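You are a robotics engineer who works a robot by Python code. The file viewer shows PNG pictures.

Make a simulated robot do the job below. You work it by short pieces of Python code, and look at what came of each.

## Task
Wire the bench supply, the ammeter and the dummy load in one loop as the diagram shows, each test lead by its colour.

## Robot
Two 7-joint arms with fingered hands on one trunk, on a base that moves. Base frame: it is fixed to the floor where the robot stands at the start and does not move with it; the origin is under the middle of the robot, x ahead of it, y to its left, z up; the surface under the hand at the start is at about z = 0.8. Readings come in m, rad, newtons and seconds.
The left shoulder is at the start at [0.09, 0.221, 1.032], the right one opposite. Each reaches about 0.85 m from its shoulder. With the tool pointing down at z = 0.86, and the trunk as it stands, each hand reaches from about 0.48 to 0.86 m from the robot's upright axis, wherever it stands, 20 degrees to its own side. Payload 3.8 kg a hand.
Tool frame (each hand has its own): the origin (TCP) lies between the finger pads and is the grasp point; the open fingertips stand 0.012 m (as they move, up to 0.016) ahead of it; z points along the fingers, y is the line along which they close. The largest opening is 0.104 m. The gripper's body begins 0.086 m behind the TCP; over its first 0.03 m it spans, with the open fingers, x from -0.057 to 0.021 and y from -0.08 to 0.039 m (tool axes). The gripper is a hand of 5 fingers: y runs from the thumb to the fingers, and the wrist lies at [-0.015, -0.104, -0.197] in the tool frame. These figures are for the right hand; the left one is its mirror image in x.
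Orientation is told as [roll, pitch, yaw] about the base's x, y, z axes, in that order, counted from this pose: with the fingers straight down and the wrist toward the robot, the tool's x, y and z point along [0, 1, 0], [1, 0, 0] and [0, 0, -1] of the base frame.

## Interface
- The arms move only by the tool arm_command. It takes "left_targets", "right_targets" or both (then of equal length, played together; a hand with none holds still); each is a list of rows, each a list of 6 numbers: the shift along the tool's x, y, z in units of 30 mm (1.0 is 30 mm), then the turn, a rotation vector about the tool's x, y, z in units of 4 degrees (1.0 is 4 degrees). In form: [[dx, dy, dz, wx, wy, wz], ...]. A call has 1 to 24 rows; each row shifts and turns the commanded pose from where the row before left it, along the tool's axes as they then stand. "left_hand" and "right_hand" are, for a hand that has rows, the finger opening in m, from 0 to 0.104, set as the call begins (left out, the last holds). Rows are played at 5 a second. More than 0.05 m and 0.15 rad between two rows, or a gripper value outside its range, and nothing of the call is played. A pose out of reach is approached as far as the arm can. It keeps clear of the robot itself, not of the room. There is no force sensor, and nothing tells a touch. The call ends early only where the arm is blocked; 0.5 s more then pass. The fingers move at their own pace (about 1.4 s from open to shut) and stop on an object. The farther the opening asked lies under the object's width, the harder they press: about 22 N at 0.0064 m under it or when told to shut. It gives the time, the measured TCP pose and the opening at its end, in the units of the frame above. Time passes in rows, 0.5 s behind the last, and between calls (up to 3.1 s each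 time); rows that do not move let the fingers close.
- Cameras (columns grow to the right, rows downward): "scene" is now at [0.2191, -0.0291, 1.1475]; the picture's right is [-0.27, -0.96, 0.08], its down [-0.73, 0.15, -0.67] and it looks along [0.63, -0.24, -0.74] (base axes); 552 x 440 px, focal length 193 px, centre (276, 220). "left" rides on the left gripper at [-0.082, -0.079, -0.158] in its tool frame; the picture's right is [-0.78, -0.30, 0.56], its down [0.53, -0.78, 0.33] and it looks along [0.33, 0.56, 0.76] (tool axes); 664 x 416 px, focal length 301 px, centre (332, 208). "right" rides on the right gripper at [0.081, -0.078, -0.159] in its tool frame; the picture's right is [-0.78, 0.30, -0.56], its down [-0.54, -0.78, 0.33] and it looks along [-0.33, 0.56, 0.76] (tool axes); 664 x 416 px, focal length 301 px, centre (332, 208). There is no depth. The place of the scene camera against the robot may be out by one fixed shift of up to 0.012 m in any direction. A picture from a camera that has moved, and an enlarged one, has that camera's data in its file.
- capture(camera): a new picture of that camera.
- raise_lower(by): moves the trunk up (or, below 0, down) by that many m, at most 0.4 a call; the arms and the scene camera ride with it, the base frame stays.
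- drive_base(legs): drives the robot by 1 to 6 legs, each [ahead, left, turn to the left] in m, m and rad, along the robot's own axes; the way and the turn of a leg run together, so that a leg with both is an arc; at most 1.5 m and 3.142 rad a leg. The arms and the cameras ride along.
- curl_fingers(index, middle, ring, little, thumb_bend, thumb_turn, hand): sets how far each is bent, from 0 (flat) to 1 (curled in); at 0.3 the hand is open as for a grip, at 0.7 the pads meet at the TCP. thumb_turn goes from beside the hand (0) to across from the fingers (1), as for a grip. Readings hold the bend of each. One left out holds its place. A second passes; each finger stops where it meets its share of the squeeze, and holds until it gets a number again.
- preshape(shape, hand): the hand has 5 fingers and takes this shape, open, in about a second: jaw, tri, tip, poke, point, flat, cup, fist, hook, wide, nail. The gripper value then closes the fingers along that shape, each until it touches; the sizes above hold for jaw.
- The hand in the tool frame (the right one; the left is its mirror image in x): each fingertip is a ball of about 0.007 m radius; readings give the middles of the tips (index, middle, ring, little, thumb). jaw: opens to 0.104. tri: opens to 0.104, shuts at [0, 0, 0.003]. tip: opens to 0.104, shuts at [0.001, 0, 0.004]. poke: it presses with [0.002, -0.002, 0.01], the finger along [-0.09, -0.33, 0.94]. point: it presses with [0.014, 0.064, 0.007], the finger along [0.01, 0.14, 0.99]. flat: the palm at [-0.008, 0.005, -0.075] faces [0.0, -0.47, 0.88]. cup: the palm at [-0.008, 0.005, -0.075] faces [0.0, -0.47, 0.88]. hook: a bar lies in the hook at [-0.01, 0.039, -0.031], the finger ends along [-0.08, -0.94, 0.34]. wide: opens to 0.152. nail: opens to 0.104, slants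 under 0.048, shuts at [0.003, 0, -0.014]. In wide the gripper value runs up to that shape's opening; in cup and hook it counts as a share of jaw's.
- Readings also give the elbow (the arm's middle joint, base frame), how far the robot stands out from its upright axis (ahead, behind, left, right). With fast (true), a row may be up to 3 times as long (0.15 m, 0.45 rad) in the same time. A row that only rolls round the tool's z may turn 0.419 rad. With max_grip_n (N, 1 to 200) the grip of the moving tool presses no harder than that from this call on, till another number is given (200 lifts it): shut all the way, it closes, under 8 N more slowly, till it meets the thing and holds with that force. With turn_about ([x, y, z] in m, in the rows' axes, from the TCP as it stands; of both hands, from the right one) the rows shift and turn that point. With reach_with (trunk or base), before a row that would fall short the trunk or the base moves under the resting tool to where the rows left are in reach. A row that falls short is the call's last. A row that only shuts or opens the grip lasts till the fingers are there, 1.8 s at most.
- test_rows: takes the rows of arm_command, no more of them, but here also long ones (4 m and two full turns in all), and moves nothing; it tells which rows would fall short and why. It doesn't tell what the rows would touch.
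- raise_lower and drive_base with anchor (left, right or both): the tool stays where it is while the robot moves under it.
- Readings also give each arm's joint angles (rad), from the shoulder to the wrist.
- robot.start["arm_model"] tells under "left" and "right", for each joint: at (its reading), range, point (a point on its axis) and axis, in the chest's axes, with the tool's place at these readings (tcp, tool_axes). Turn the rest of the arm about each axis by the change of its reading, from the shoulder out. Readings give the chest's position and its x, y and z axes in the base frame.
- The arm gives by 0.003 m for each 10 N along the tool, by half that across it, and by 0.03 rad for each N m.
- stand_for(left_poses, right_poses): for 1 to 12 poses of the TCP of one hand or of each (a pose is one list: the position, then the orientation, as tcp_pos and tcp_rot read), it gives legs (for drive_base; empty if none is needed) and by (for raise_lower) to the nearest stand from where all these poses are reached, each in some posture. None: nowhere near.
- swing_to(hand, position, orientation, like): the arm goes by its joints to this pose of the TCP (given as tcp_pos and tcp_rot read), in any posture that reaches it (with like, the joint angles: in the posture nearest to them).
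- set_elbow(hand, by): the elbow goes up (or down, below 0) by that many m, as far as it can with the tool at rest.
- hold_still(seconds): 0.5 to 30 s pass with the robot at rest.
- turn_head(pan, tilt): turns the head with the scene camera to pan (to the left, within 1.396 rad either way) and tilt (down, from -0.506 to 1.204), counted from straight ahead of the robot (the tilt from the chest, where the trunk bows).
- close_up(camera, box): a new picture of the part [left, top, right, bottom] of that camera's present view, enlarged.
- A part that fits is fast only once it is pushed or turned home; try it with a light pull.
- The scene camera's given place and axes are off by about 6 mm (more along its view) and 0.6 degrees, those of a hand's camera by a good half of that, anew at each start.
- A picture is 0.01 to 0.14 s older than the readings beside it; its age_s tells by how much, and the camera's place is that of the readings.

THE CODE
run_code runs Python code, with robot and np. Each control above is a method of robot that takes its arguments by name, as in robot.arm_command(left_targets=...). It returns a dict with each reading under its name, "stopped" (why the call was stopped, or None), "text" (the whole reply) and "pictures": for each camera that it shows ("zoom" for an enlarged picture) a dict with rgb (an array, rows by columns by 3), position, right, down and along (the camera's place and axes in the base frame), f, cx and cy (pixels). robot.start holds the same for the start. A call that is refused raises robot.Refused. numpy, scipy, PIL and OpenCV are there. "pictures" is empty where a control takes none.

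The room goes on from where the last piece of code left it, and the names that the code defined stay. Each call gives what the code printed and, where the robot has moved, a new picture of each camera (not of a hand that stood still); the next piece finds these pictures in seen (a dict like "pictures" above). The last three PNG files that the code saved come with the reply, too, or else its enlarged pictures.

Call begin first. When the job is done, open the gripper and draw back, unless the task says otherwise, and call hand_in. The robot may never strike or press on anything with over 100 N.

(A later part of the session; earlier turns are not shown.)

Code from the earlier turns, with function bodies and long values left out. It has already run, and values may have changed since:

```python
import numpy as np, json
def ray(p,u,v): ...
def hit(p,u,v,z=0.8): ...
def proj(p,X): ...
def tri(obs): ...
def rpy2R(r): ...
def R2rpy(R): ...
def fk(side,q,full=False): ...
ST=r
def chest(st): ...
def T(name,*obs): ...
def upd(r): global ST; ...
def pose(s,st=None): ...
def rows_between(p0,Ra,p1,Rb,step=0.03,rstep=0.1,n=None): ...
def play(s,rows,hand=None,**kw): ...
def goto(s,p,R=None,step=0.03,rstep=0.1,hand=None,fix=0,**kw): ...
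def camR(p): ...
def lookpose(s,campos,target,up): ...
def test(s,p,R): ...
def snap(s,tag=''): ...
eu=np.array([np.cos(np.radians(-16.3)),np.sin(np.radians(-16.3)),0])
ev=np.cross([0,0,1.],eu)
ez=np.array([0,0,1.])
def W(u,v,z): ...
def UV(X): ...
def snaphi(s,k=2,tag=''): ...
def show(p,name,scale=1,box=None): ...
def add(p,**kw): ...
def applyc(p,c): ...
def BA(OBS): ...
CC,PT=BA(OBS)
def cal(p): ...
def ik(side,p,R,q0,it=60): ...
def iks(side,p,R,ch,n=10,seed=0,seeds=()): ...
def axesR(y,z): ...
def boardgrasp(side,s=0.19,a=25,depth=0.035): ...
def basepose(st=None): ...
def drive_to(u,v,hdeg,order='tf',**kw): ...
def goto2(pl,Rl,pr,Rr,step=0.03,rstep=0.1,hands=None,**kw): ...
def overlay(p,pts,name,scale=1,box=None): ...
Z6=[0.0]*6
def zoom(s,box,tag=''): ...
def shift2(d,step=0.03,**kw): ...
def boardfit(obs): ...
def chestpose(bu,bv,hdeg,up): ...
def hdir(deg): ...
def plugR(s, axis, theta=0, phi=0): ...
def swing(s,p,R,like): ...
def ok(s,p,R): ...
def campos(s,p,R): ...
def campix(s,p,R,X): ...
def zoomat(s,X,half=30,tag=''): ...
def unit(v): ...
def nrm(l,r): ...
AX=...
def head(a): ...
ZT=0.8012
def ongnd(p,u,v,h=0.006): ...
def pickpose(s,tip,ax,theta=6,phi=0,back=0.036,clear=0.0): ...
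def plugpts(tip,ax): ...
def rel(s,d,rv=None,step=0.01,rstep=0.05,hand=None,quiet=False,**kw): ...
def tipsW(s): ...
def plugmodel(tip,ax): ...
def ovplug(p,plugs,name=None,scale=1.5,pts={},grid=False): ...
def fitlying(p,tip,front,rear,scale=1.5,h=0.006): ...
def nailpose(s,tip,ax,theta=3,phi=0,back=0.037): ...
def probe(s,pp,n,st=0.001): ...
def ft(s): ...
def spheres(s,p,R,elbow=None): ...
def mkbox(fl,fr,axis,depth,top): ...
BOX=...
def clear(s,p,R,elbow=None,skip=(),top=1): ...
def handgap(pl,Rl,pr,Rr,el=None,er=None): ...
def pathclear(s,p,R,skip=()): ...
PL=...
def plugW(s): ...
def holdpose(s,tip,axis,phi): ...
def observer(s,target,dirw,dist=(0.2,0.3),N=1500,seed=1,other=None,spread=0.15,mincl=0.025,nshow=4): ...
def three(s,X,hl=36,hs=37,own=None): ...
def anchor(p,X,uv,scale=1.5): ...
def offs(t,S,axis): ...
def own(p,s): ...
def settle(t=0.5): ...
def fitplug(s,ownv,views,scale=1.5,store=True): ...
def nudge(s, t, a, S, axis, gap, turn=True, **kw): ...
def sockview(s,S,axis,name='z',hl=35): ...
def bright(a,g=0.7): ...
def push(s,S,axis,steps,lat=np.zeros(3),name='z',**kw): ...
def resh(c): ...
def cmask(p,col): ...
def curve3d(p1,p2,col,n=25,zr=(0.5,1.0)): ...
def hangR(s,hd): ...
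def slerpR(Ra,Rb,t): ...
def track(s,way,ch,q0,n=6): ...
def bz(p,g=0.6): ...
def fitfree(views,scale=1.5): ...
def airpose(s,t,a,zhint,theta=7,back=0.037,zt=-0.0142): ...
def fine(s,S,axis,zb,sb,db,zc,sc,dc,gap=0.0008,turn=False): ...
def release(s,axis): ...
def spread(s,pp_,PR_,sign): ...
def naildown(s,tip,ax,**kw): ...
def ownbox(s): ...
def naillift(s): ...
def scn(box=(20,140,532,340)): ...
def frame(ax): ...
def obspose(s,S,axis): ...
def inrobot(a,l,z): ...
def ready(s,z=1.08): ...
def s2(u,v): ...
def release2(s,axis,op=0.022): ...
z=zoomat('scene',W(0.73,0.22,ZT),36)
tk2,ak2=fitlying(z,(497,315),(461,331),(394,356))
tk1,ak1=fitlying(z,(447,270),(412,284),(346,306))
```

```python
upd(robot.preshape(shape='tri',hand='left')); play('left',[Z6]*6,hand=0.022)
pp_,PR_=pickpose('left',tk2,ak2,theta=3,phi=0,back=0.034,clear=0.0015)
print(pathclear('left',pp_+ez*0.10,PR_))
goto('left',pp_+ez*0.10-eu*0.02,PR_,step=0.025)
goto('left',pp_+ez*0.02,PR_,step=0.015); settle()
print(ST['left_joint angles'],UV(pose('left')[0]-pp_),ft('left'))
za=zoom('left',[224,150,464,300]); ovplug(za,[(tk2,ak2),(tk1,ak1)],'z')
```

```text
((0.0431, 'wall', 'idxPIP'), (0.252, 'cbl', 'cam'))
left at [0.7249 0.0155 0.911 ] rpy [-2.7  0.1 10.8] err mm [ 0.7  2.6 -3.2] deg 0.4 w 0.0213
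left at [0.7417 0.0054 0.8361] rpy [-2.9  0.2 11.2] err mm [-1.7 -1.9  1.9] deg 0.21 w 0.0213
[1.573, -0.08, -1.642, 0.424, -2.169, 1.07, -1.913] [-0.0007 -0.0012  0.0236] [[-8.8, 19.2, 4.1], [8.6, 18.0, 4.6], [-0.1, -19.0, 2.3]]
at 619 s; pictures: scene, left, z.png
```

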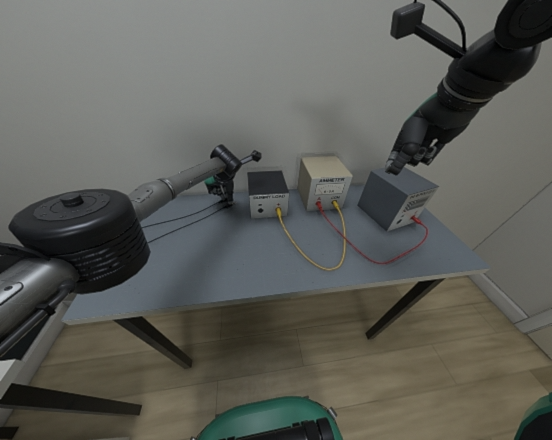

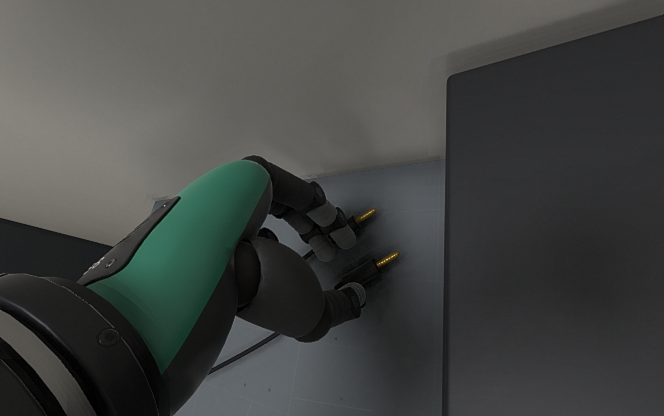

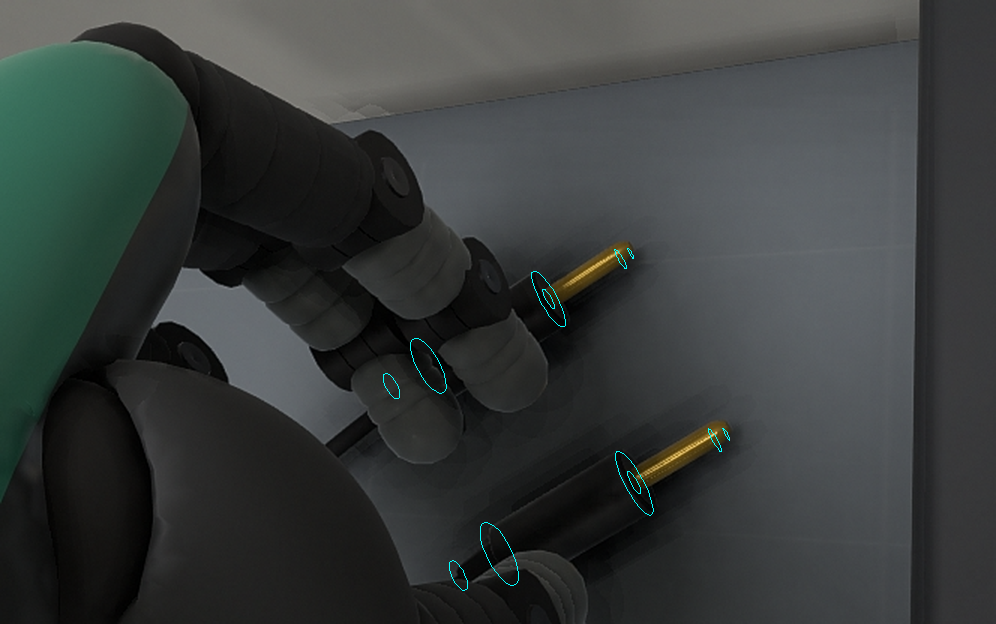

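```python
goto('left',pp_+ez*0.006,PR_,step=0.005); settle()
e=pose('left')[0]-(pp_+ez*0.006); rel('left',-e*0.7-ez*0.006,step=0.003); settle()
print(np.round((tipsW('left')[:,2]-ZT)*1000,1),ft('left'))
ims=[bright(zoom('left',[224,150,464,300])['rgb'],0.6)]
dd=unit(-eu*1.0-ev*0.2)
for k in range(3):
    rel('left',dd*0.016,step=0.003); print(np.round((tipsW('left')[:,2]-ZT)*1000,1),ft('left'))
    ims.append(bright(zoom('left',[224,150,464,300])['rgb'],0.6))
show(np.vstack([np.hstack(ims[:2]),np.hstack(ims[2:])]),'z')
```

```text
left at [0.742  0.0082 0.8193] rpy [-2.9  0.2 11.2] err mm [-1.4  0.9 -0.9] deg 0.21 w 0.0213
left moved mm (uvz) [ 3.  -1.  -4.9] now [0.7129 0.215  0.8144] w 0.0213
[ 9.6  8.1 10.9] [[-8.8, 19.2, 4.1], [8.6, 18.0, 4.6], [-0.1, -19.0, 2.3]]
left moved mm (uvz) [-17.1  -1.9  -0.8] now [0.6959 0.213  0.8136] w 0.0213
[ 8.8  7.4 10.1] [[-8.8, 19.2, 4.1], [8.6, 18.0, 4.6], [-0.1, -19.0, 2.3]]
left moved mm (uvz) [-14.   -4.8  -1.1] now [0.6819 0.2081 0.8125] w 0.0214
[7.7 6.3 9. ] [[-8.8, 19.2, 4.1], [8.6, 18.0, 4.6], [-0.1, -19.0, 2.3]]
left moved mm (uvz) [-15.4  -3.2  -0.3] now [0.6665 0.205  0.8122] w 0.0214
[7.4 6.  8.7] [[-8.8, 19.2, 4.1], [8.6, 18.0, 4.6], [-0.1, -19.0, 2.3]]
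at 627 s; pictures: scene, left, z.png
```

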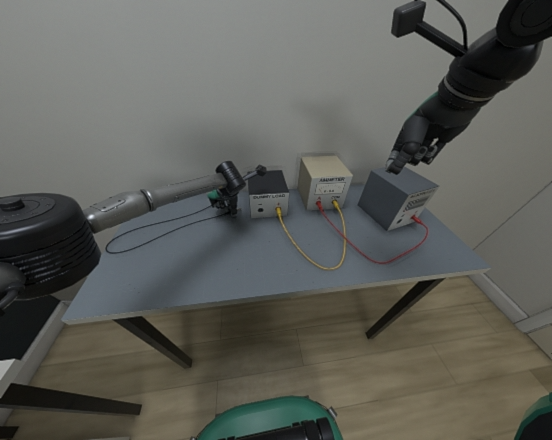

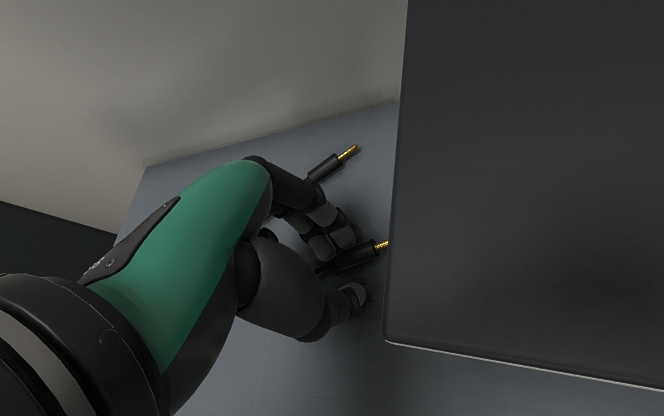

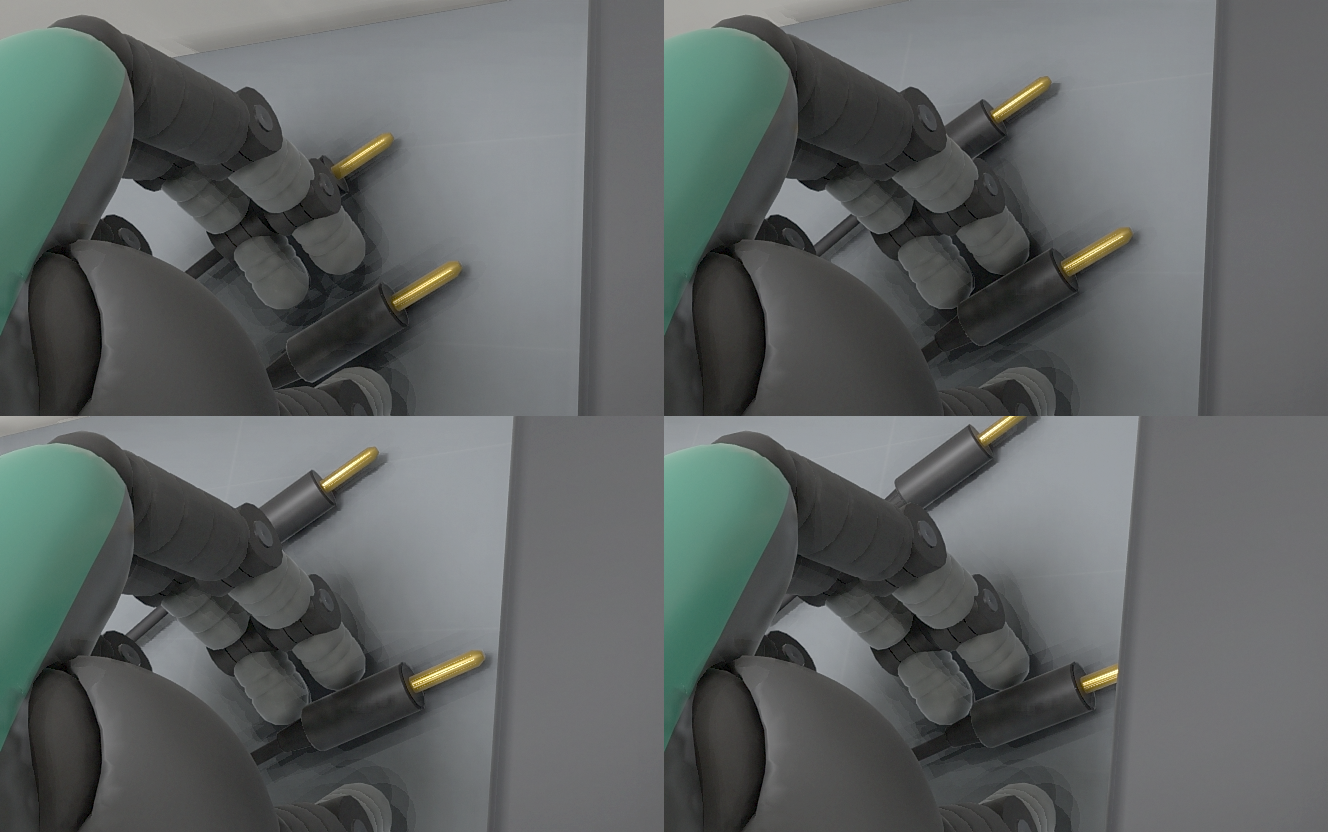

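```python
rel('left',-dd*0.005+ez*0.003,step=0.003); rel('left',ez*0.05+ev*0.04,step=0.012)
upd(robot.preshape(shape='nail',hand='left')); play('left',[Z6]*6,hand=0.022)
g=W(0.675,0.195,ZT)
za=zoomat('left',g,60); zs=zoomat('scene',g,36); ovplug(za,[],'za'); ovplug(zs,[],'zs')
```

```text
left moved mm (uvz) [3.9 1.2 2.1] now [0.6704 0.2061 0.8143] w 0.0214
left moved mm (uvz) [-0.4 37.7 50.7] now [0.67   0.2438 0.865 ] w 0.0214
at 633 s; pictures: scene, left, za.png, zs.png
```

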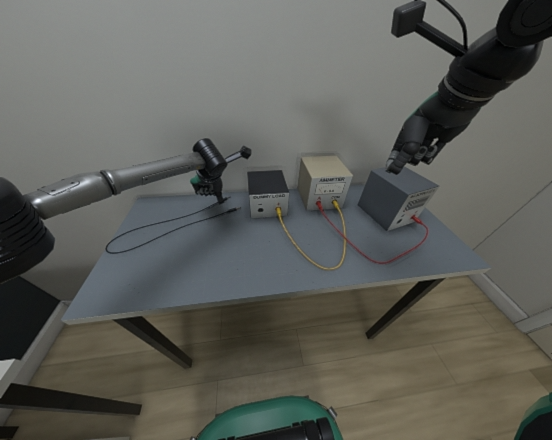

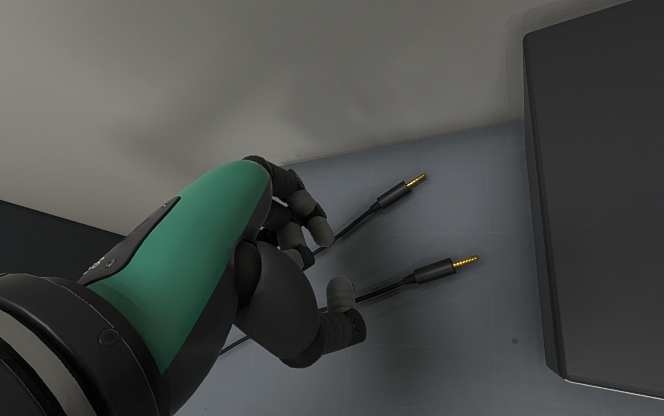

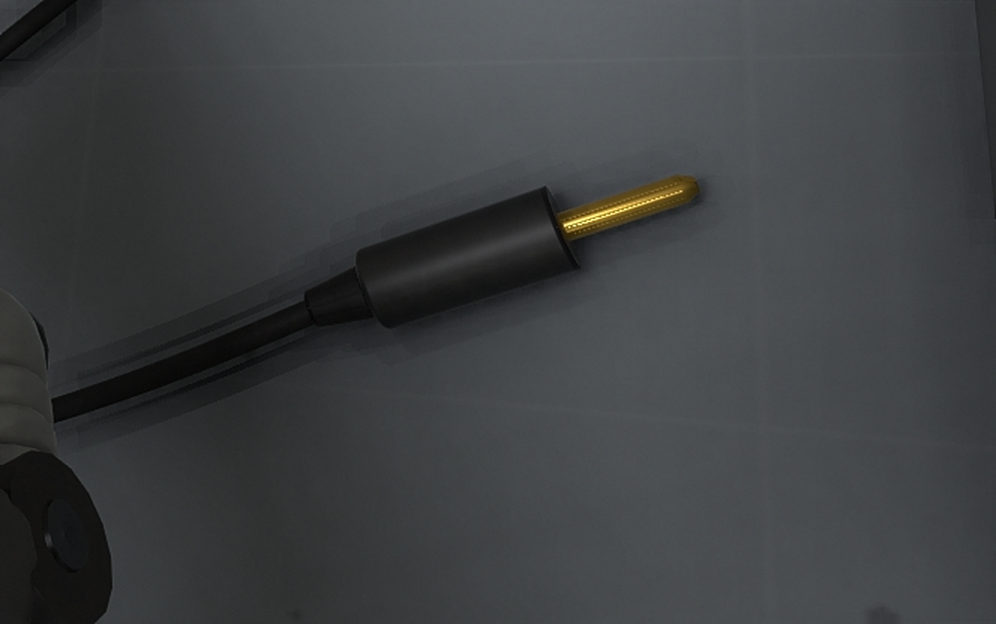

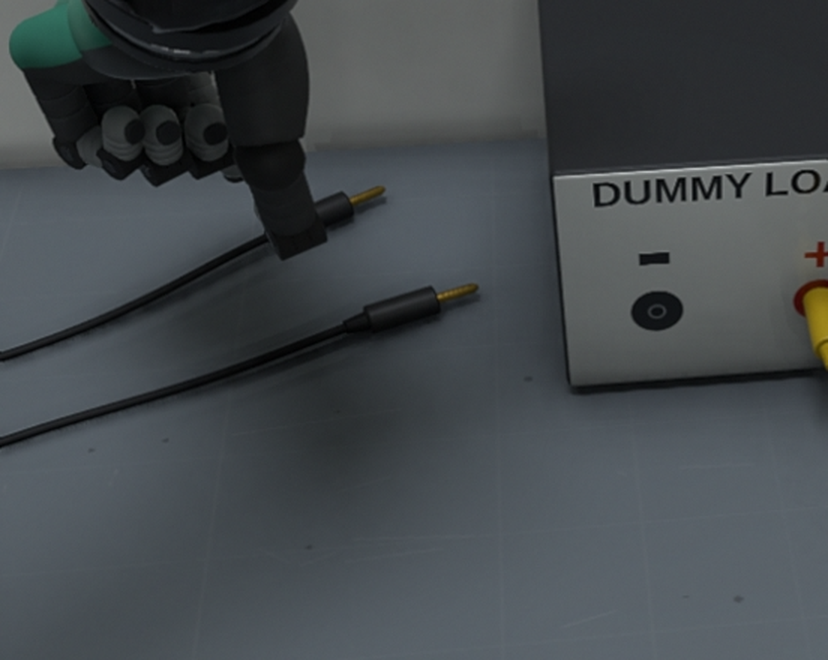

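```python
tk2,ak2=fitlying(za,(696,187),(562,228),(374,289))
fitlying(zs,(478,289),(436,299),(368,319))
for th in (3,5,7):
    pp,PR=nailpose('left',tk2,ak2,theta=th); print(th,UV(pp),clear('left',pp,PR,top=2)[:6])
print(test('left',pp,PR)[:60])
print(PL)
```

```text
lens 0.01790641328223931 0.027313748120254586 tip [0.6914 0.1678 0.8072] head -71.07792572573277
lens 0.017091144053878012 0.02776532142297058 tip [0.69   0.1683 0.8072] head -73.45043220846242
3 [0.6788 0.2047 0.7941] [(-0.004, 'table', 'idx'), (-0.002, 'table', 'thb'), (0.0326, 'load', 'cam'), (0.0348, 'load', 'w1'), (0.0739, 'wall', 'idxPIP'), (0.0816, 'wall', 'idxDIP')]
5 [0.679  0.2042 0.794 ] [(-0.004, 'table', 'idx'), (-0.002, 'table', 'thb'), (0.0353, 'load', 'cam'), (0.0376, 'load', 'thenar'), (0.0743, 'wall', 'idxPIP'), (0.0817, 'wall', 'idxDIP')]
7 [0.6791 0.2037 0.794 ] [(-0.0039, 'table', 'idx'), (-0.002, 'table', 'thb'), (0.0379, 'load', 'cam'), (0.0402, 'load', 'thenar'), (0.0746, 'wall', 'idxPIP'), (0.0818, 'wall', 'idxDIP')]
every row is in reach
left fingertips at the last pose, as n
{'right': (array([ 0.0416, -0.0048, -0.0124]), array([ 0.9943, -0.0841,  0.066 ])), 'left': (array([-0.0392, -0.0054, -0.0089]), array([-0.9897, -0.115 ,  0.0849]))}
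at 633 s; pictures: scene
```

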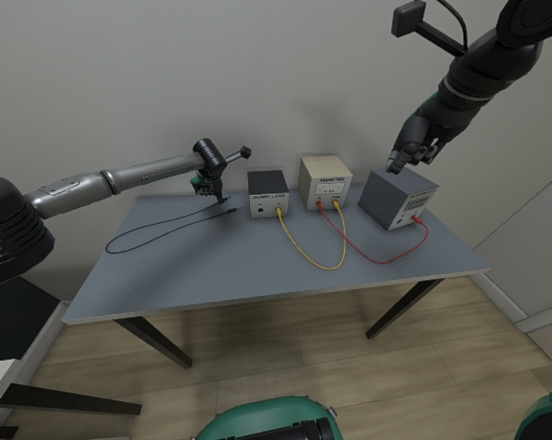

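```python
ak2=hdir(-71.8); tk2=tk2-eu*0.0005
pp,PR=naildown('left',tk2,ak2,theta=4,back=0.038)
za=zoom('left',ownbox('left')); zs=zoomat('scene',tk2-ak2*0.03,36); ovplug(za,[(tk2,ak2)],'za'); ovplug(zs,[(tk2,ak2)],'zs')
```

```text
left at [0.7104 0.011  0.8193] rpy [-4.1 -0.2  1.9] err mm [1.4 4.1 0.3] deg 0.24 w 0.0222
err [-0.      0.0041  0.0003] [ 0.0009 -0.0018 -0.0005]
0 [-0.5 -0.4  1.7] [ 8.3 40.8  9.5] [[-1.9, 18.7, -13.6], [9.2, -4.1, -47.1], [-2.8, -18.9, -14.9]]
1 [-0.4 -2.9  0.1] [ 6.6 39.2  7.9] [[-1.9, 18.7, -13.6], [9.2, -4.1, -47.1], [-2.8, -18.9, -14.9]]
2 [-1.5 -0.3 -0.2] [ 6.4 38.9  7.6] [[-1.9, 18.7, -13.6], [9.2, -4.1, -47.1], [-2.8, -18.9, -14.9]]
3 [-1.8 -0.6 -0.4] [ 6.2 38.7  7.4] [[-1.9, 18.7, -13.6], [9.2, -4.1, -47.1], [-2.8, -18.9, -14.9]]
4 [-1.5 -0.6 -0.7] [ 5.9 38.4  7.1] [[-1.9, 18.7, -13.6], [9.2, -4.1, -47.1], [-2.8, -18.9, -14.9]]
at 640 s; pictures: scene, left, za.png, zs.png
```

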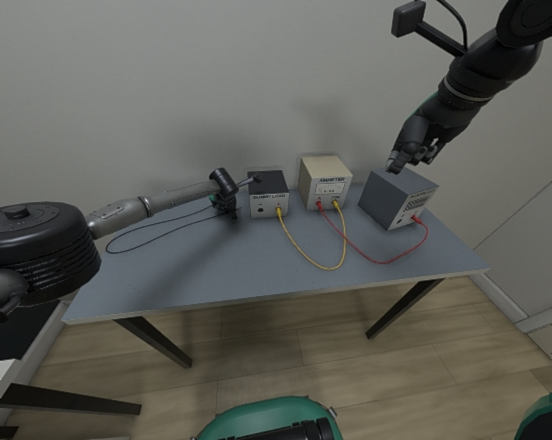

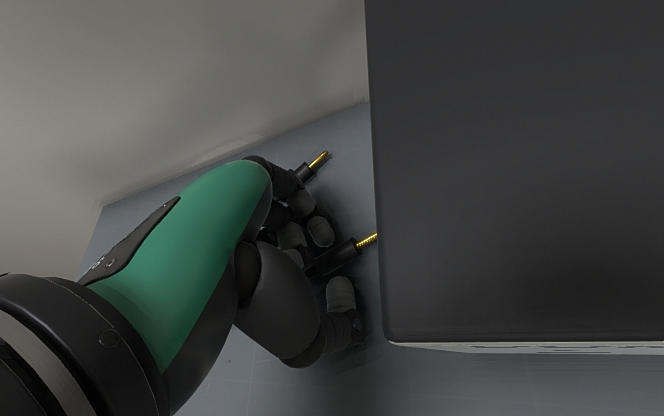

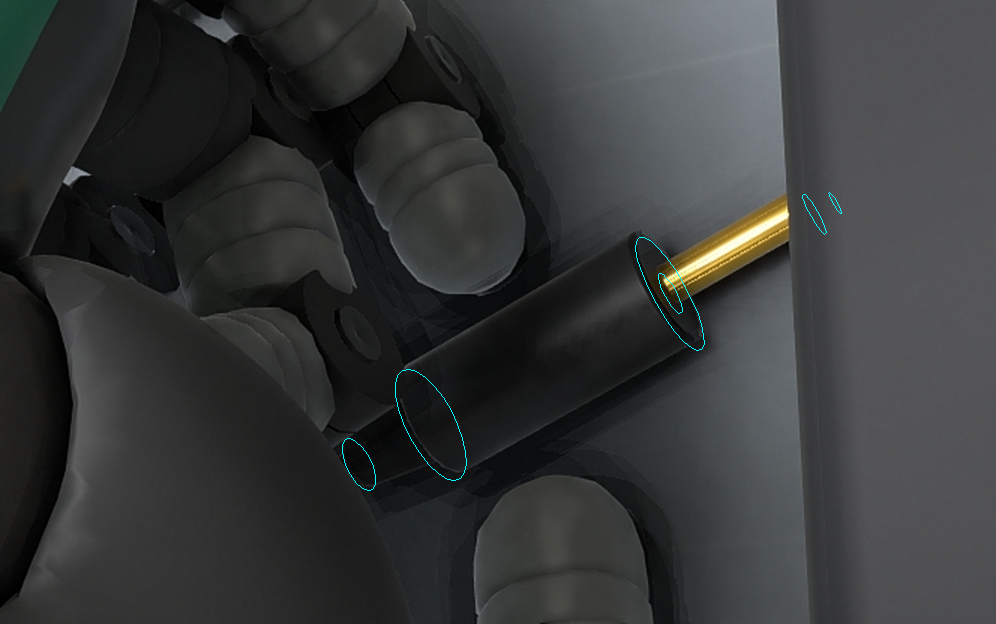

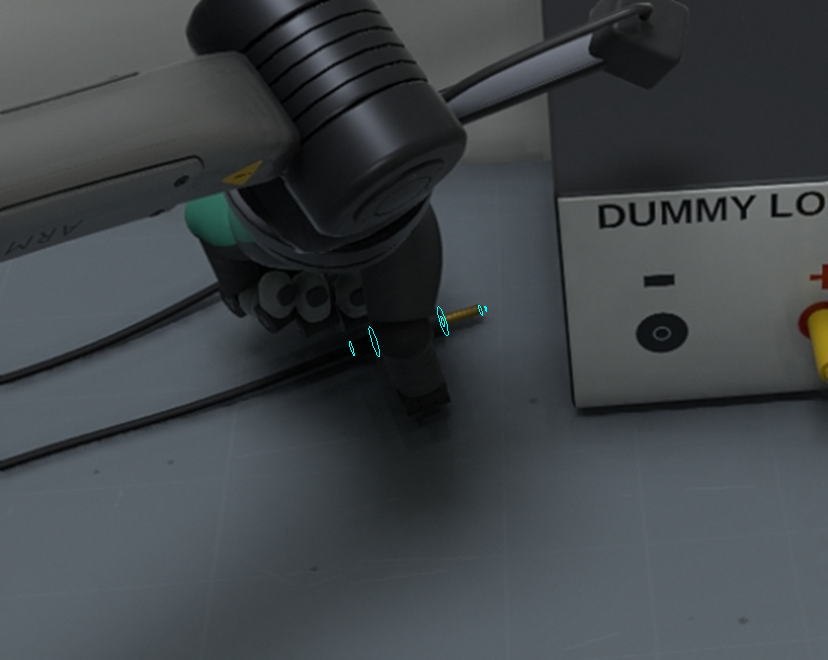

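```python
naillift('left')
```

```text
0.0077 [[-4.4, 10.5, -14.3], [9.4, -4.5, -54.9], [-2.3, -13.6, -15.7]]
left moved mm (uvz) [-0.1 -0.8 38.8] now [0.6782 0.2044 0.8312] w 0.007
[[-4.4, 10.5, -14.3], [9.5, -3.3, -57.0], [-2.9, -13.5, -14.8]]
at 644 s; pictures: scene, left, z.png
```

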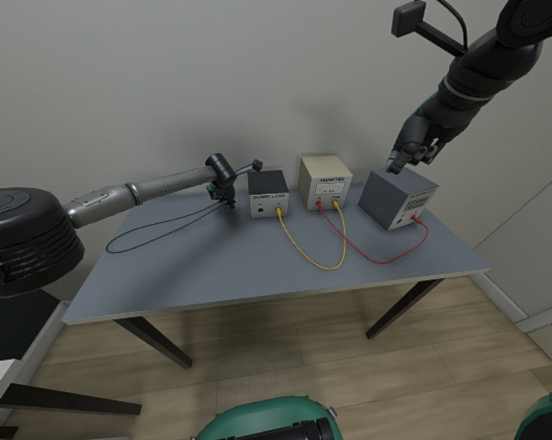

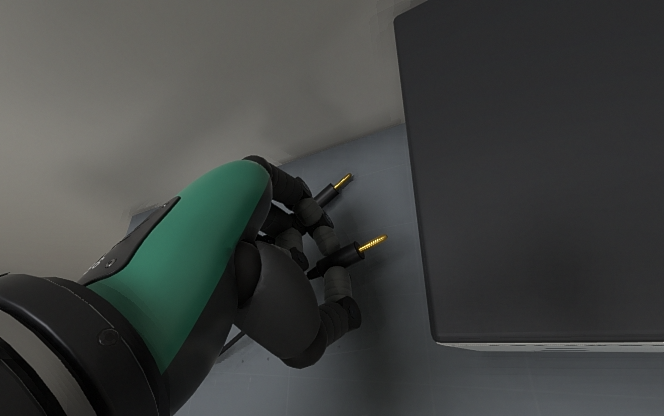

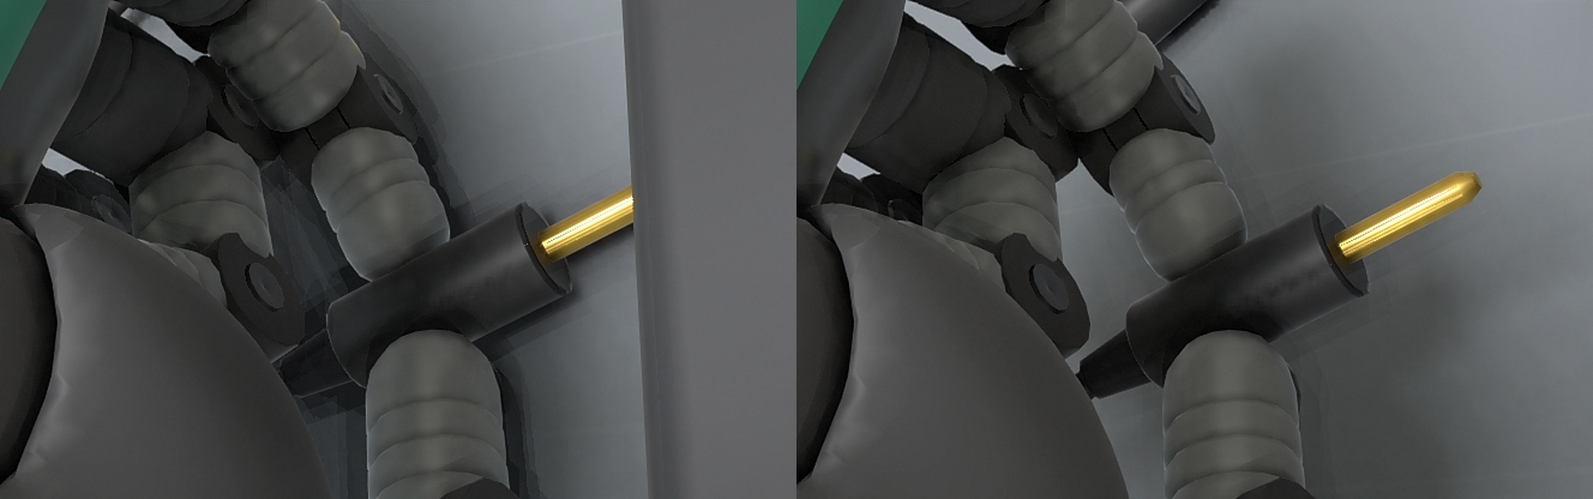

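```python
PL['left']=(np.array([-0.0425,-0.004,-0.011]),unit([-0.995,-0.06,0.07]))
t,a=plugW('left'); print(UV(t),head(a))
way=[(W(0.60,0.185,0.865),-80),(W(0.52,0.13,0.875),-88),(W(0.48,0.02,0.875),-90)]
for tp,hd in way:
    hp,HR=holdpose('left',tp,hdir(hd),8); pc=pathclear('left',hp,HR); tt=test('left',hp,HR); print(pc,tt[:40])
    if pc[0][0]<0.01 or pc[1][0]<0.04 or not tt.startswith('every'): print('stop'); break
    goto('left',hp,HR,step=0.012,rstep=0.05); print(ST['left_joint angles'],ft('left')[::2])
show(bright(zoom('left',ownbox('left'))['rgb'],0.7),'z')
```

```text
[0.6874 0.1636 0.8452] -75.19444698026048
((0.035, 'table', 'idx'), (0.254, 'cam', 'thb')) every row is in reach
left fingertips at
left at [0.6317 0.0521 0.8516] rpy [-3.7  8.3 -3.1] err mm [-0.2  1.3  0.6] deg 0.35 w 0.0069
[1.649, 0.478, -1.667, 1.419, -2.096, 1.222, -1.799] [[-4.4, 10.5, -14.3], [-2.9, -13.5, -14.8]]
((0.0526, 'table', 'idx'), (0.173, 'cam', 'thbIP')) every row is in reach
left fingertips at
left at [0.5465 0.0172 0.8604] rpy [ -3.5   7.8 -10.4] err mm [ 1.1 -2.2 -0.6] deg 0.52 w 0.0069
[1.667, 0.478, -1.676, 1.681, -2.14, 1.299, -1.681] [[-4.4, 10.5, -14.3], [-2.9, -13.5, -14.8]]
((0.0563, 'load', 'idxPIP'), (0.066, 'cam', 'thb')) every row is in reach
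left fingertips at
left at [ 0.4765 -0.0748  0.8617] rpy [ -3.7   8.3 -13.4] err mm [-1.1  0.5  0.7] deg 0.61 w 0.0078
[1.658, 0.183, -1.667, 1.569, -2.143, 1.375, -1.571] [[-4.0, 8.9, -14.3], [-2.9, -13.5, -14.8]]
at 651 s; pictures: scene, left, z.png
```

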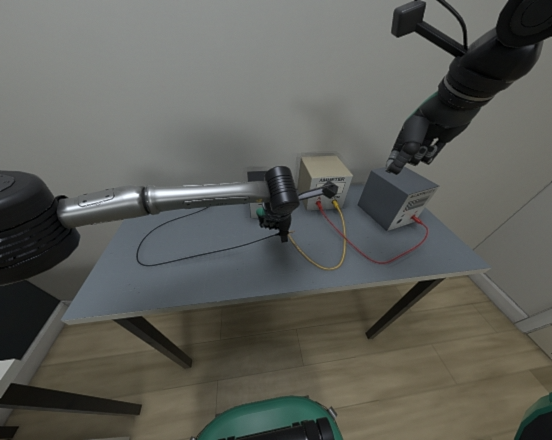

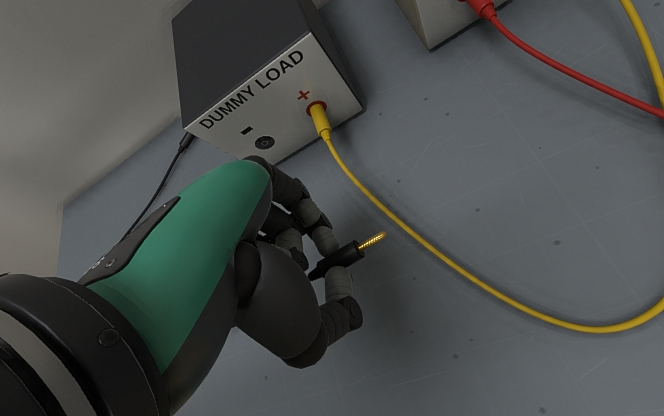

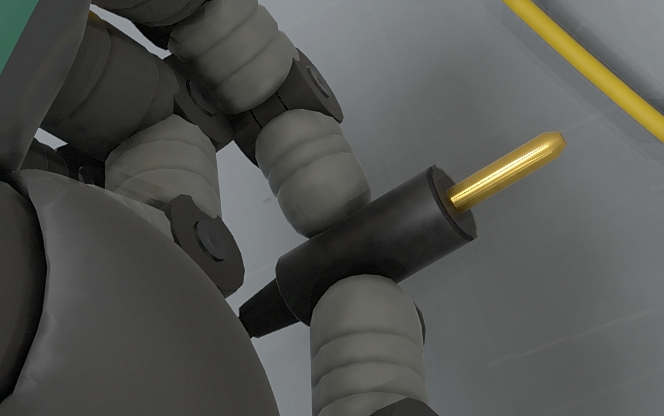

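```python
drive_to(-0.075,-0.16,-1.2,anchor='left'); print(UV(pose('left')[0]),ST['left_joint angles'])
hp,HR=holdpose('left',W(0.45,-0.06,0.878),hdir(-85),12); print(pathclear('left',hp,HR),test('left',hp,HR)[:40])
goto('left',hp,HR,step=0.012,rstep=0.05)
drive_to(-0.075,-0.30,-1.2); print(UV(plugW('left')[0]),ST['left_joint angles'],ft('left')[::2])
upd(robot.turn_head(pan=0.35,tilt=0.6))
```

```text
base [-0.0746 -0.1657 -0.8887]
[0.4787 0.0555 0.8628] [1.662, 1.07, -1.665, 1.845, -2.028, 1.08, -2.138]
((0.0629, 'table', 'idx'), (0.297, 'cam', 'thbIP')) every row is in reach
left fingertips at
left at [ 0.4227 -0.1428  0.8645] rpy [-3.  11.9 -7.7] err mm [ 0.9 -0.2  0.5] deg 0.38 w 0.0071
base [-0.0772 -0.2978 -1.4044]
[ 0.45   -0.1979  0.8777] [1.656, 0.916, -1.649, 1.925, -2.065, 1.265, -1.843] [[-4.0, 8.9, -14.3], [-2.9, -13.5, -14.8]]
at 664 s; pictures: scene, right, left
```

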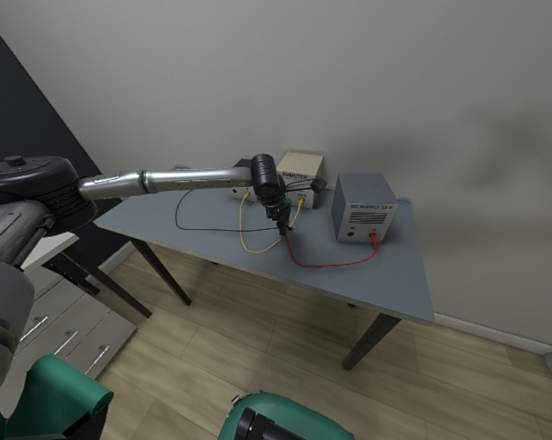

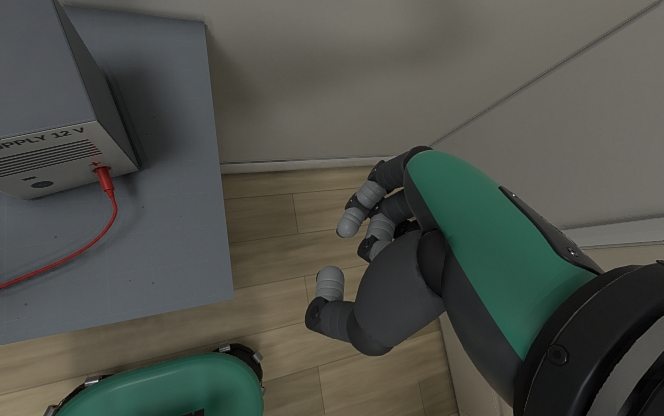

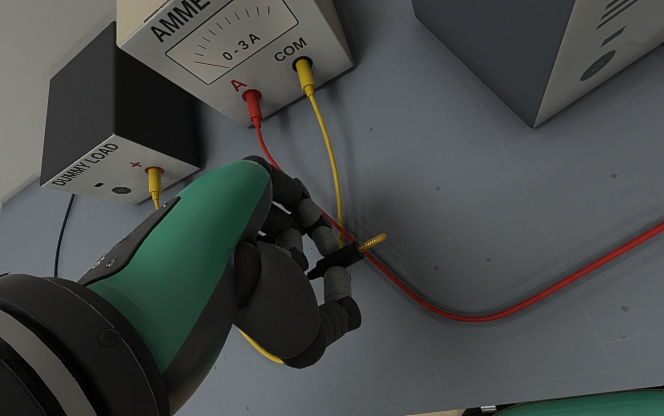

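```python
S=PT['Sm'];axis=AX['S']
z=zoomat('scene',W(0.62,0.2,ZT),55); ovplug(z,[],'z')
for bp in [(-0.075,-0.60,11),(-0.075,-0.52,11),(-0.075,-0.66,11),(-0.075,-0.55,0)]:
    ch=chestpose(*bp,ST['trunk travel left (down, up)'][1])
    for phi in (15,25):
        out=[]
        for g in (0.04,-0.02):
            hp,HR=holdpose('left',S-axis*g,axis,phi); sol=iks('left',hp,HR,ch,0,seeds=[np.array(ST['left_joint angles'])])
            out.append((np.round(sol[0][0],2).tolist(),round(sol[0][1],2)) if sol else None)
        print(bp,phi,out,clear('left',hp,HR)[:2])
    op,OR=obspose('right',S,axis); sol=iks('right',op,OR,ch,0,seeds=[np.array(ST['right_joint angles'])]); print('  obs',UV(op),[(np.round(x[0],2).tolist(),round(x[1],2)) for x in sol])
```

```text
(-0.075, -0.6, 11) 15 [([1.79, 0.51, -1.91, 1.51, -1.72, 1.59, -0.44], np.float64(0.42)), ([1.74, 0.37, -1.87, 1.18, -1.72, 1.57, -0.63], np.float64(0.43))] [(0.0048, 'sup', 'thenar'), (0.0253, 'table', 'idx')]
(-0.075, -0.6, 11) 25 [([1.72, 0.63, -1.8, 1.57, -1.71, 1.5, -0.5], np.float64(0.51)), ([1.7, 0.48, -1.77, 1.24, -1.69, 1.49, -0.68], np.float64(0.52))] [(0.0048, 'sup', 'thenar'), (0.0206, 'table', 'idxDIP')]
  obs [ 0.3642 -0.4638  0.9193] [([0.89, 0.83, -1.09, 1.93, 1.82, -0.6, 2.06], np.float64(0.58))]
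(-0.075, -0.52, 11) 15 [([1.8, 0.3, -1.93, 1.45, -1.63, 1.59, -0.32], np.float64(0.42)), ([1.74, 0.18, -1.88, 1.11, -1.67, 1.6, -0.53], np.float64(0.41))] [(0.0048, 'sup', 'thenar'), (0.0253, 'table', 'idx')]
(-0.075, -0.52, 11) 25 [([1.75, 0.44, -1.83, 1.53, -1.66, 1.5, -0.35], np.float64(0.51)), ([1.71, 0.31, -1.8, 1.21, -1.65, 1.5, -0.55], np.float64(0.51))] [(0.0048, 'sup', 'thenar'), (0.0206, 'table', 'idxDIP')]
  obs [ 0.3642 -0.4638  0.9193] [([0.6, 0.99, -0.77, 2.0, 1.97, -0.74, 1.86], np.float64(0.51))]
(-0.075, -0.66, 11) 15 [([1.76, 0.64, -1.88, 1.52, -1.78, 1.58, -0.56], np.float64(0.43)), ([1.72, 0.48, -1.84, 1.17, -1.77, 1.55, -0.74], np.float64(0.45))] [(0.0048, 'sup', 'thenar'), (0.0253, 'table', 'idx')]
(-0.075, -0.66, 11) 25 [([1.69, 0.75, -1.76, 1.55, -1.75, 1.5, -0.63], np.float64(0.51)), ([1.68, 0.57, -1.75, 1.21, -1.72, 1.48, -0.8], np.float64(0.53))] [(0.0048, 'sup', 'thenar'), (0.0206, 'table', 'idxDIP')]
  obs [ 0.3642 -0.4638  0.9193] [([1.05, 0.68, -1.27, 1.84, 1.73, -0.5, 2.2], np.float64(0.68))]
(-0.075, -0.55, 0) 15 [([1.8, 0.69, -1.91, 1.7, -1.71, 1.62, -0.26], np.float64(0.38)), ([1.76, 0.59, -1.88, 1.41, -1.71, 1.61, -0.44], np.float64(0.4))] [(0.0048, 'sup', 'thenar'), (0.0253, 'table', 'idx')]
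(-0.075, -0.55, 0) 25 [([1.71, 0.83, -1.78, 1.76, -1.73, 1.54, -0.32], np.float64(0.47)), ([1.7, 0.71, -1.77, 1.48, -1.71, 1.52, -0.48], np.float64(0.49))] [(0.0048, 'sup', 'thenar'), (0.0206, 'table', 'idxDIP')]
  obs [ 0.3642 -0.4638  0.9193] [([0.83, 0.65, -0.97, 1.82, 1.82, -0.85, 1.94], np.float64(0.7))]
at 664 s; pictures: z.png
```

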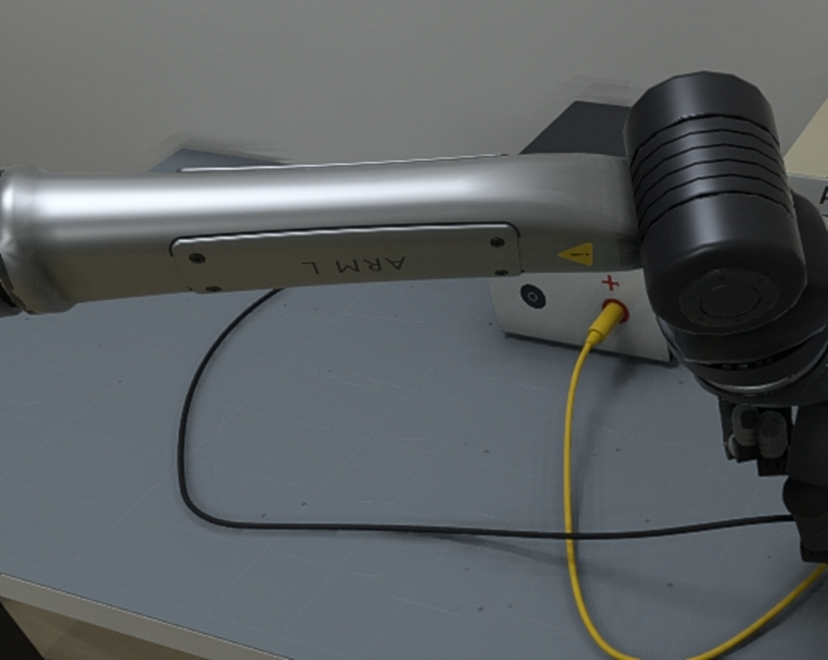

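```python
drive_to(-0.075,-0.45,-1.2,anchor='left'); print(UV(pose('left')[0]),ST['left_joint angles'])
for tp,hd,ph in [(W(0.445,-0.28,0.878),-70,15),(W(0.445,-0.33,0.875),-35,18)]:
    hp,HR=holdpose('left',tp,hdir(hd),ph); pc=pathclear('left',hp,HR); tt=test('left',hp,HR); print(pc,tt[:40])
    if pc[0][0]<0.01 or pc[1][0]<0.04 or not tt.startswith('every'): print('stop'); break
    goto('left',hp,HR,step=0.01,rstep=0.05); print(ST['left_joint angles'],ft('left')[::2])
z=zoomat('scene',W(0.55,0.0,ZT),70); ovplug(z,[],'z')
show(bright(zoom('left',ownbox('left'))['rgb'],0.7),'zo')
```

```text
base [-0.0759 -0.4566 -1.4044]
[ 0.4456 -0.1578  0.8637] [1.625, 1.281, -1.613, 1.901, -1.951, 1.117, -2.231]
((0.0625, 'table', 'idx'), (0.348, 'cam', 'cam')) every row is in reach
left fingertips at
left at [ 0.3444 -0.3528  0.8624] rpy [-3.2 15.2  7.3] err mm [ 0.8 -0.7 -1.7] deg 0.15 w 0.0071
[1.611, 1.084, -1.593, 1.981, -2.042, 1.351, -1.723] [[-4.0, 8.9, -14.3], [-3.4, -12.8, -16.4]]
((0.0522, 'sup', 'idxMCP'), (0.308, 'cbl', 'cam')) every row is in reach
left fingertips at
left at [ 0.3057 -0.409   0.8634] rpy [-2.6 17.9 42.2] err mm [-0.4  1.8  2.1] deg 0.42 w 0.007
[1.593, 0.843, -1.573, 1.958, -1.99, 1.667, -0.96] [[-4.0, 8.9, -14.3], [-2.1, -12.3, -15.2]]
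at 673 s; pictures: scene, right, left, z.png, zo.png
```

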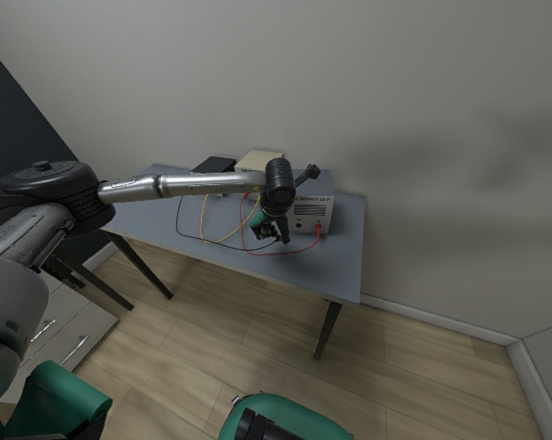

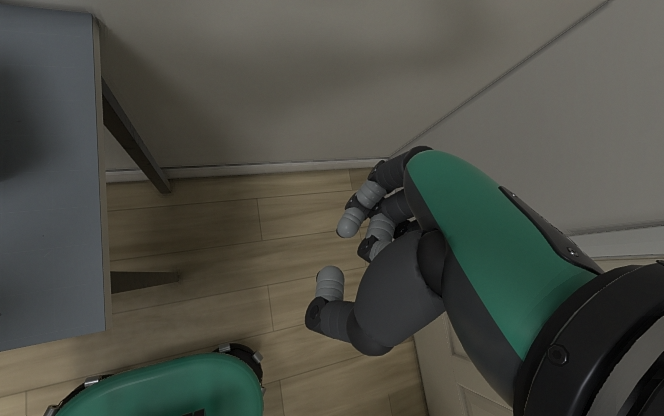

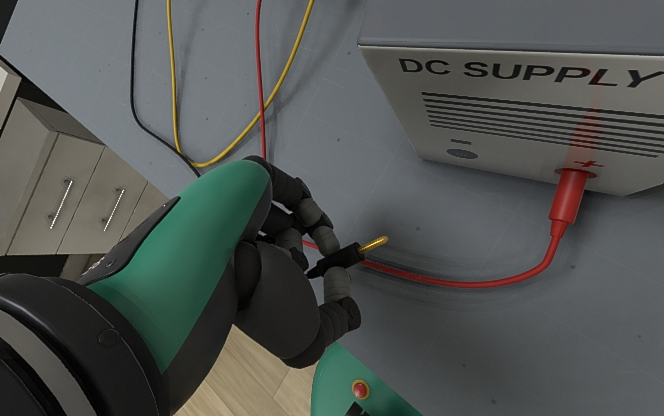

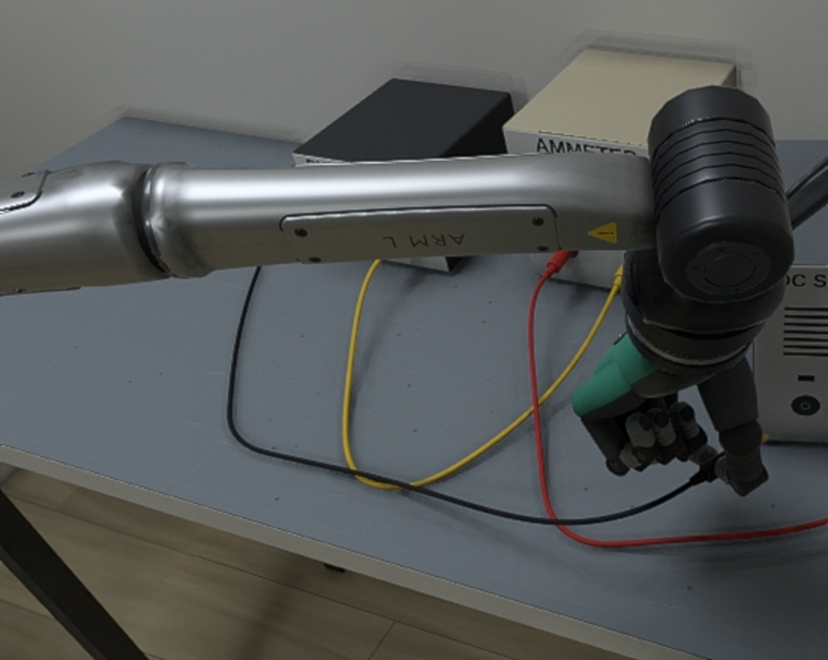

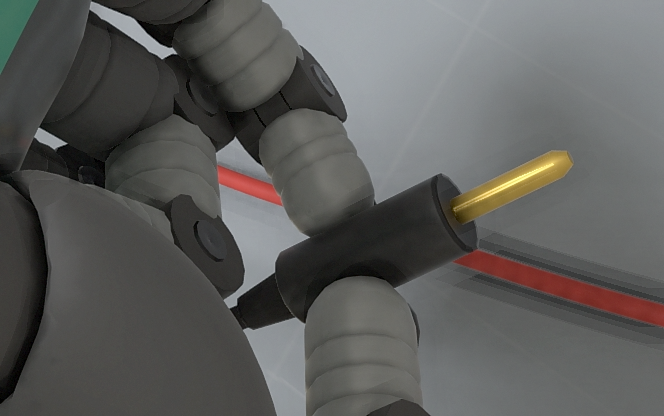

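```python
drive_to(-0.075,-0.58,11,order='ft',anchor='left'); print(UV(pose('left')[0]),ST['left_joint angles'])
for tp,hd,ph in [(S-axis*0.045+ez*0.025,-8,18),(S-axis*0.04+ez*0.004,12.2,18)]:
    hp,HR=holdpose('left',tp,hdir(hd),ph); pc=pathclear('left',hp,HR); tt=test('left',hp,HR); print(pc,tt[:40])
    if pc[0][0]<0.01 or pc[1][0]<0.04 or not tt.startswith('every'): print('stop'); break
    goto('left',hp,HR,step=0.008,rstep=0.05); print(ST['left_joint angles'],ft('left')[::2])
op,OR=obspose('right',S,axis); print(pathclear('right',op,OR),test('right',op,OR)[:200])
show(bright(zoom('left',ownbox('left'))['rgb'],0.7),'zo')
```

```text
base [-0.0727 -0.5816 11.0861]
[ 0.4069 -0.3068  0.8625] [1.618, 0.833, -1.581, 1.808, -2.002, 1.539, -1.292]
((0.0496, 'table', 'idx'), (0.298, 'w3', 'cam')) every row is in reach
left fingertips at
left at [ 0.3099 -0.4467  0.8524] rpy [-3.  17.8 69. ] err mm [0.1 0.3 0.4] deg 0.38 w 0.007
[1.581, 0.639, -1.557, 1.667, -1.97, 1.707, -0.801] [[-4.0, 8.9, -14.3], [-2.1, -12.3, -15.2]]
((0.0286, 'table', 'idx'), (0.293, 'w3', 'cam')) every row is in reach
left fingertips at
left at [ 0.3134 -0.4632  0.8328] rpy [-2.5 18.1 89.4] err mm [ 1.2 -1.4  1.8] deg 0.44 w 0.007
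[1.527, 0.525, -1.534, 1.529, -1.929, 1.773, -0.475] [[-4.0, 8.9, -14.3], [-2.9, -12.7, -14.3]]
((0.0527, 'table', 'litMCP'), (0.078, 'w1', 'idx')) every row is in reach
right fingertips at the last pose, as now bent (base frame): [[0.223, -0.556, 0.899], [0.203, -0.593, 0.911], [0.186, -0.597, 0.909], [0.175, -0.602, 0.907], [0.216, -0.566, 0.93
at 682 s; pictures: scene, right, left, zo.png
```

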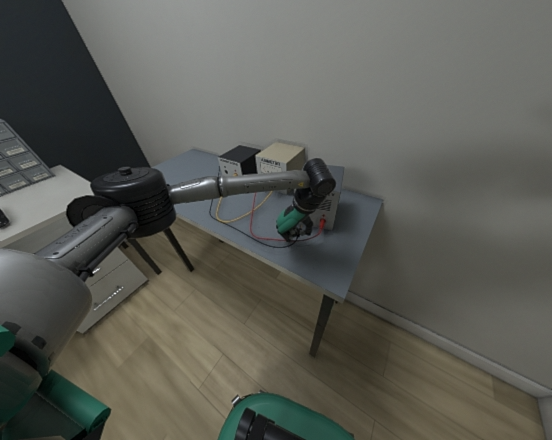

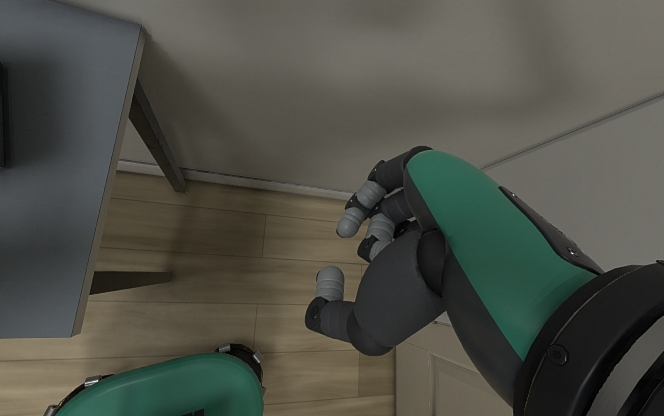

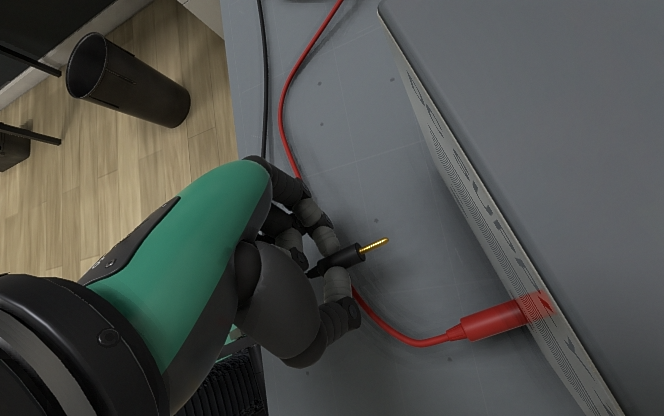

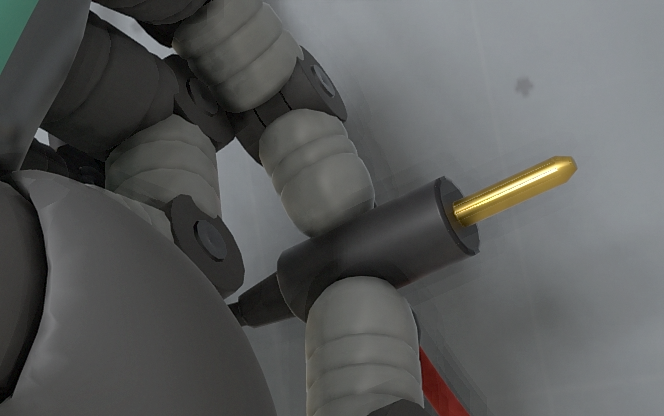

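```python
goto('right',op+ez*0.04-hdir(102)*0.05,OR,step=0.035,rstep=0.12)
goto('right',op,OR,step=0.02); settle()
a_,b_,c_=three('left',plugW('left')[0]-axis*0.015)
tp=plugW('left')
ovplug(own(a_,'left'),[tp],'za');ovplug(b_,[tp],'zb');ovplug(c_,[tp],'zc')
```

```text
right at [ 0.2167 -0.598   0.9582] rpy [146.   72.9  47. ] err mm [ 1.  -0.8 -1.1] deg 0.19 w 0.0218
right at [ 0.2184 -0.5456  0.9208] rpy [146.5  73.   47.8] err mm [-1.   1.8  1.5] deg 0.19 w 0.0218
at 687 s; pictures: scene, right, za.png, zb.png, zc.png
```

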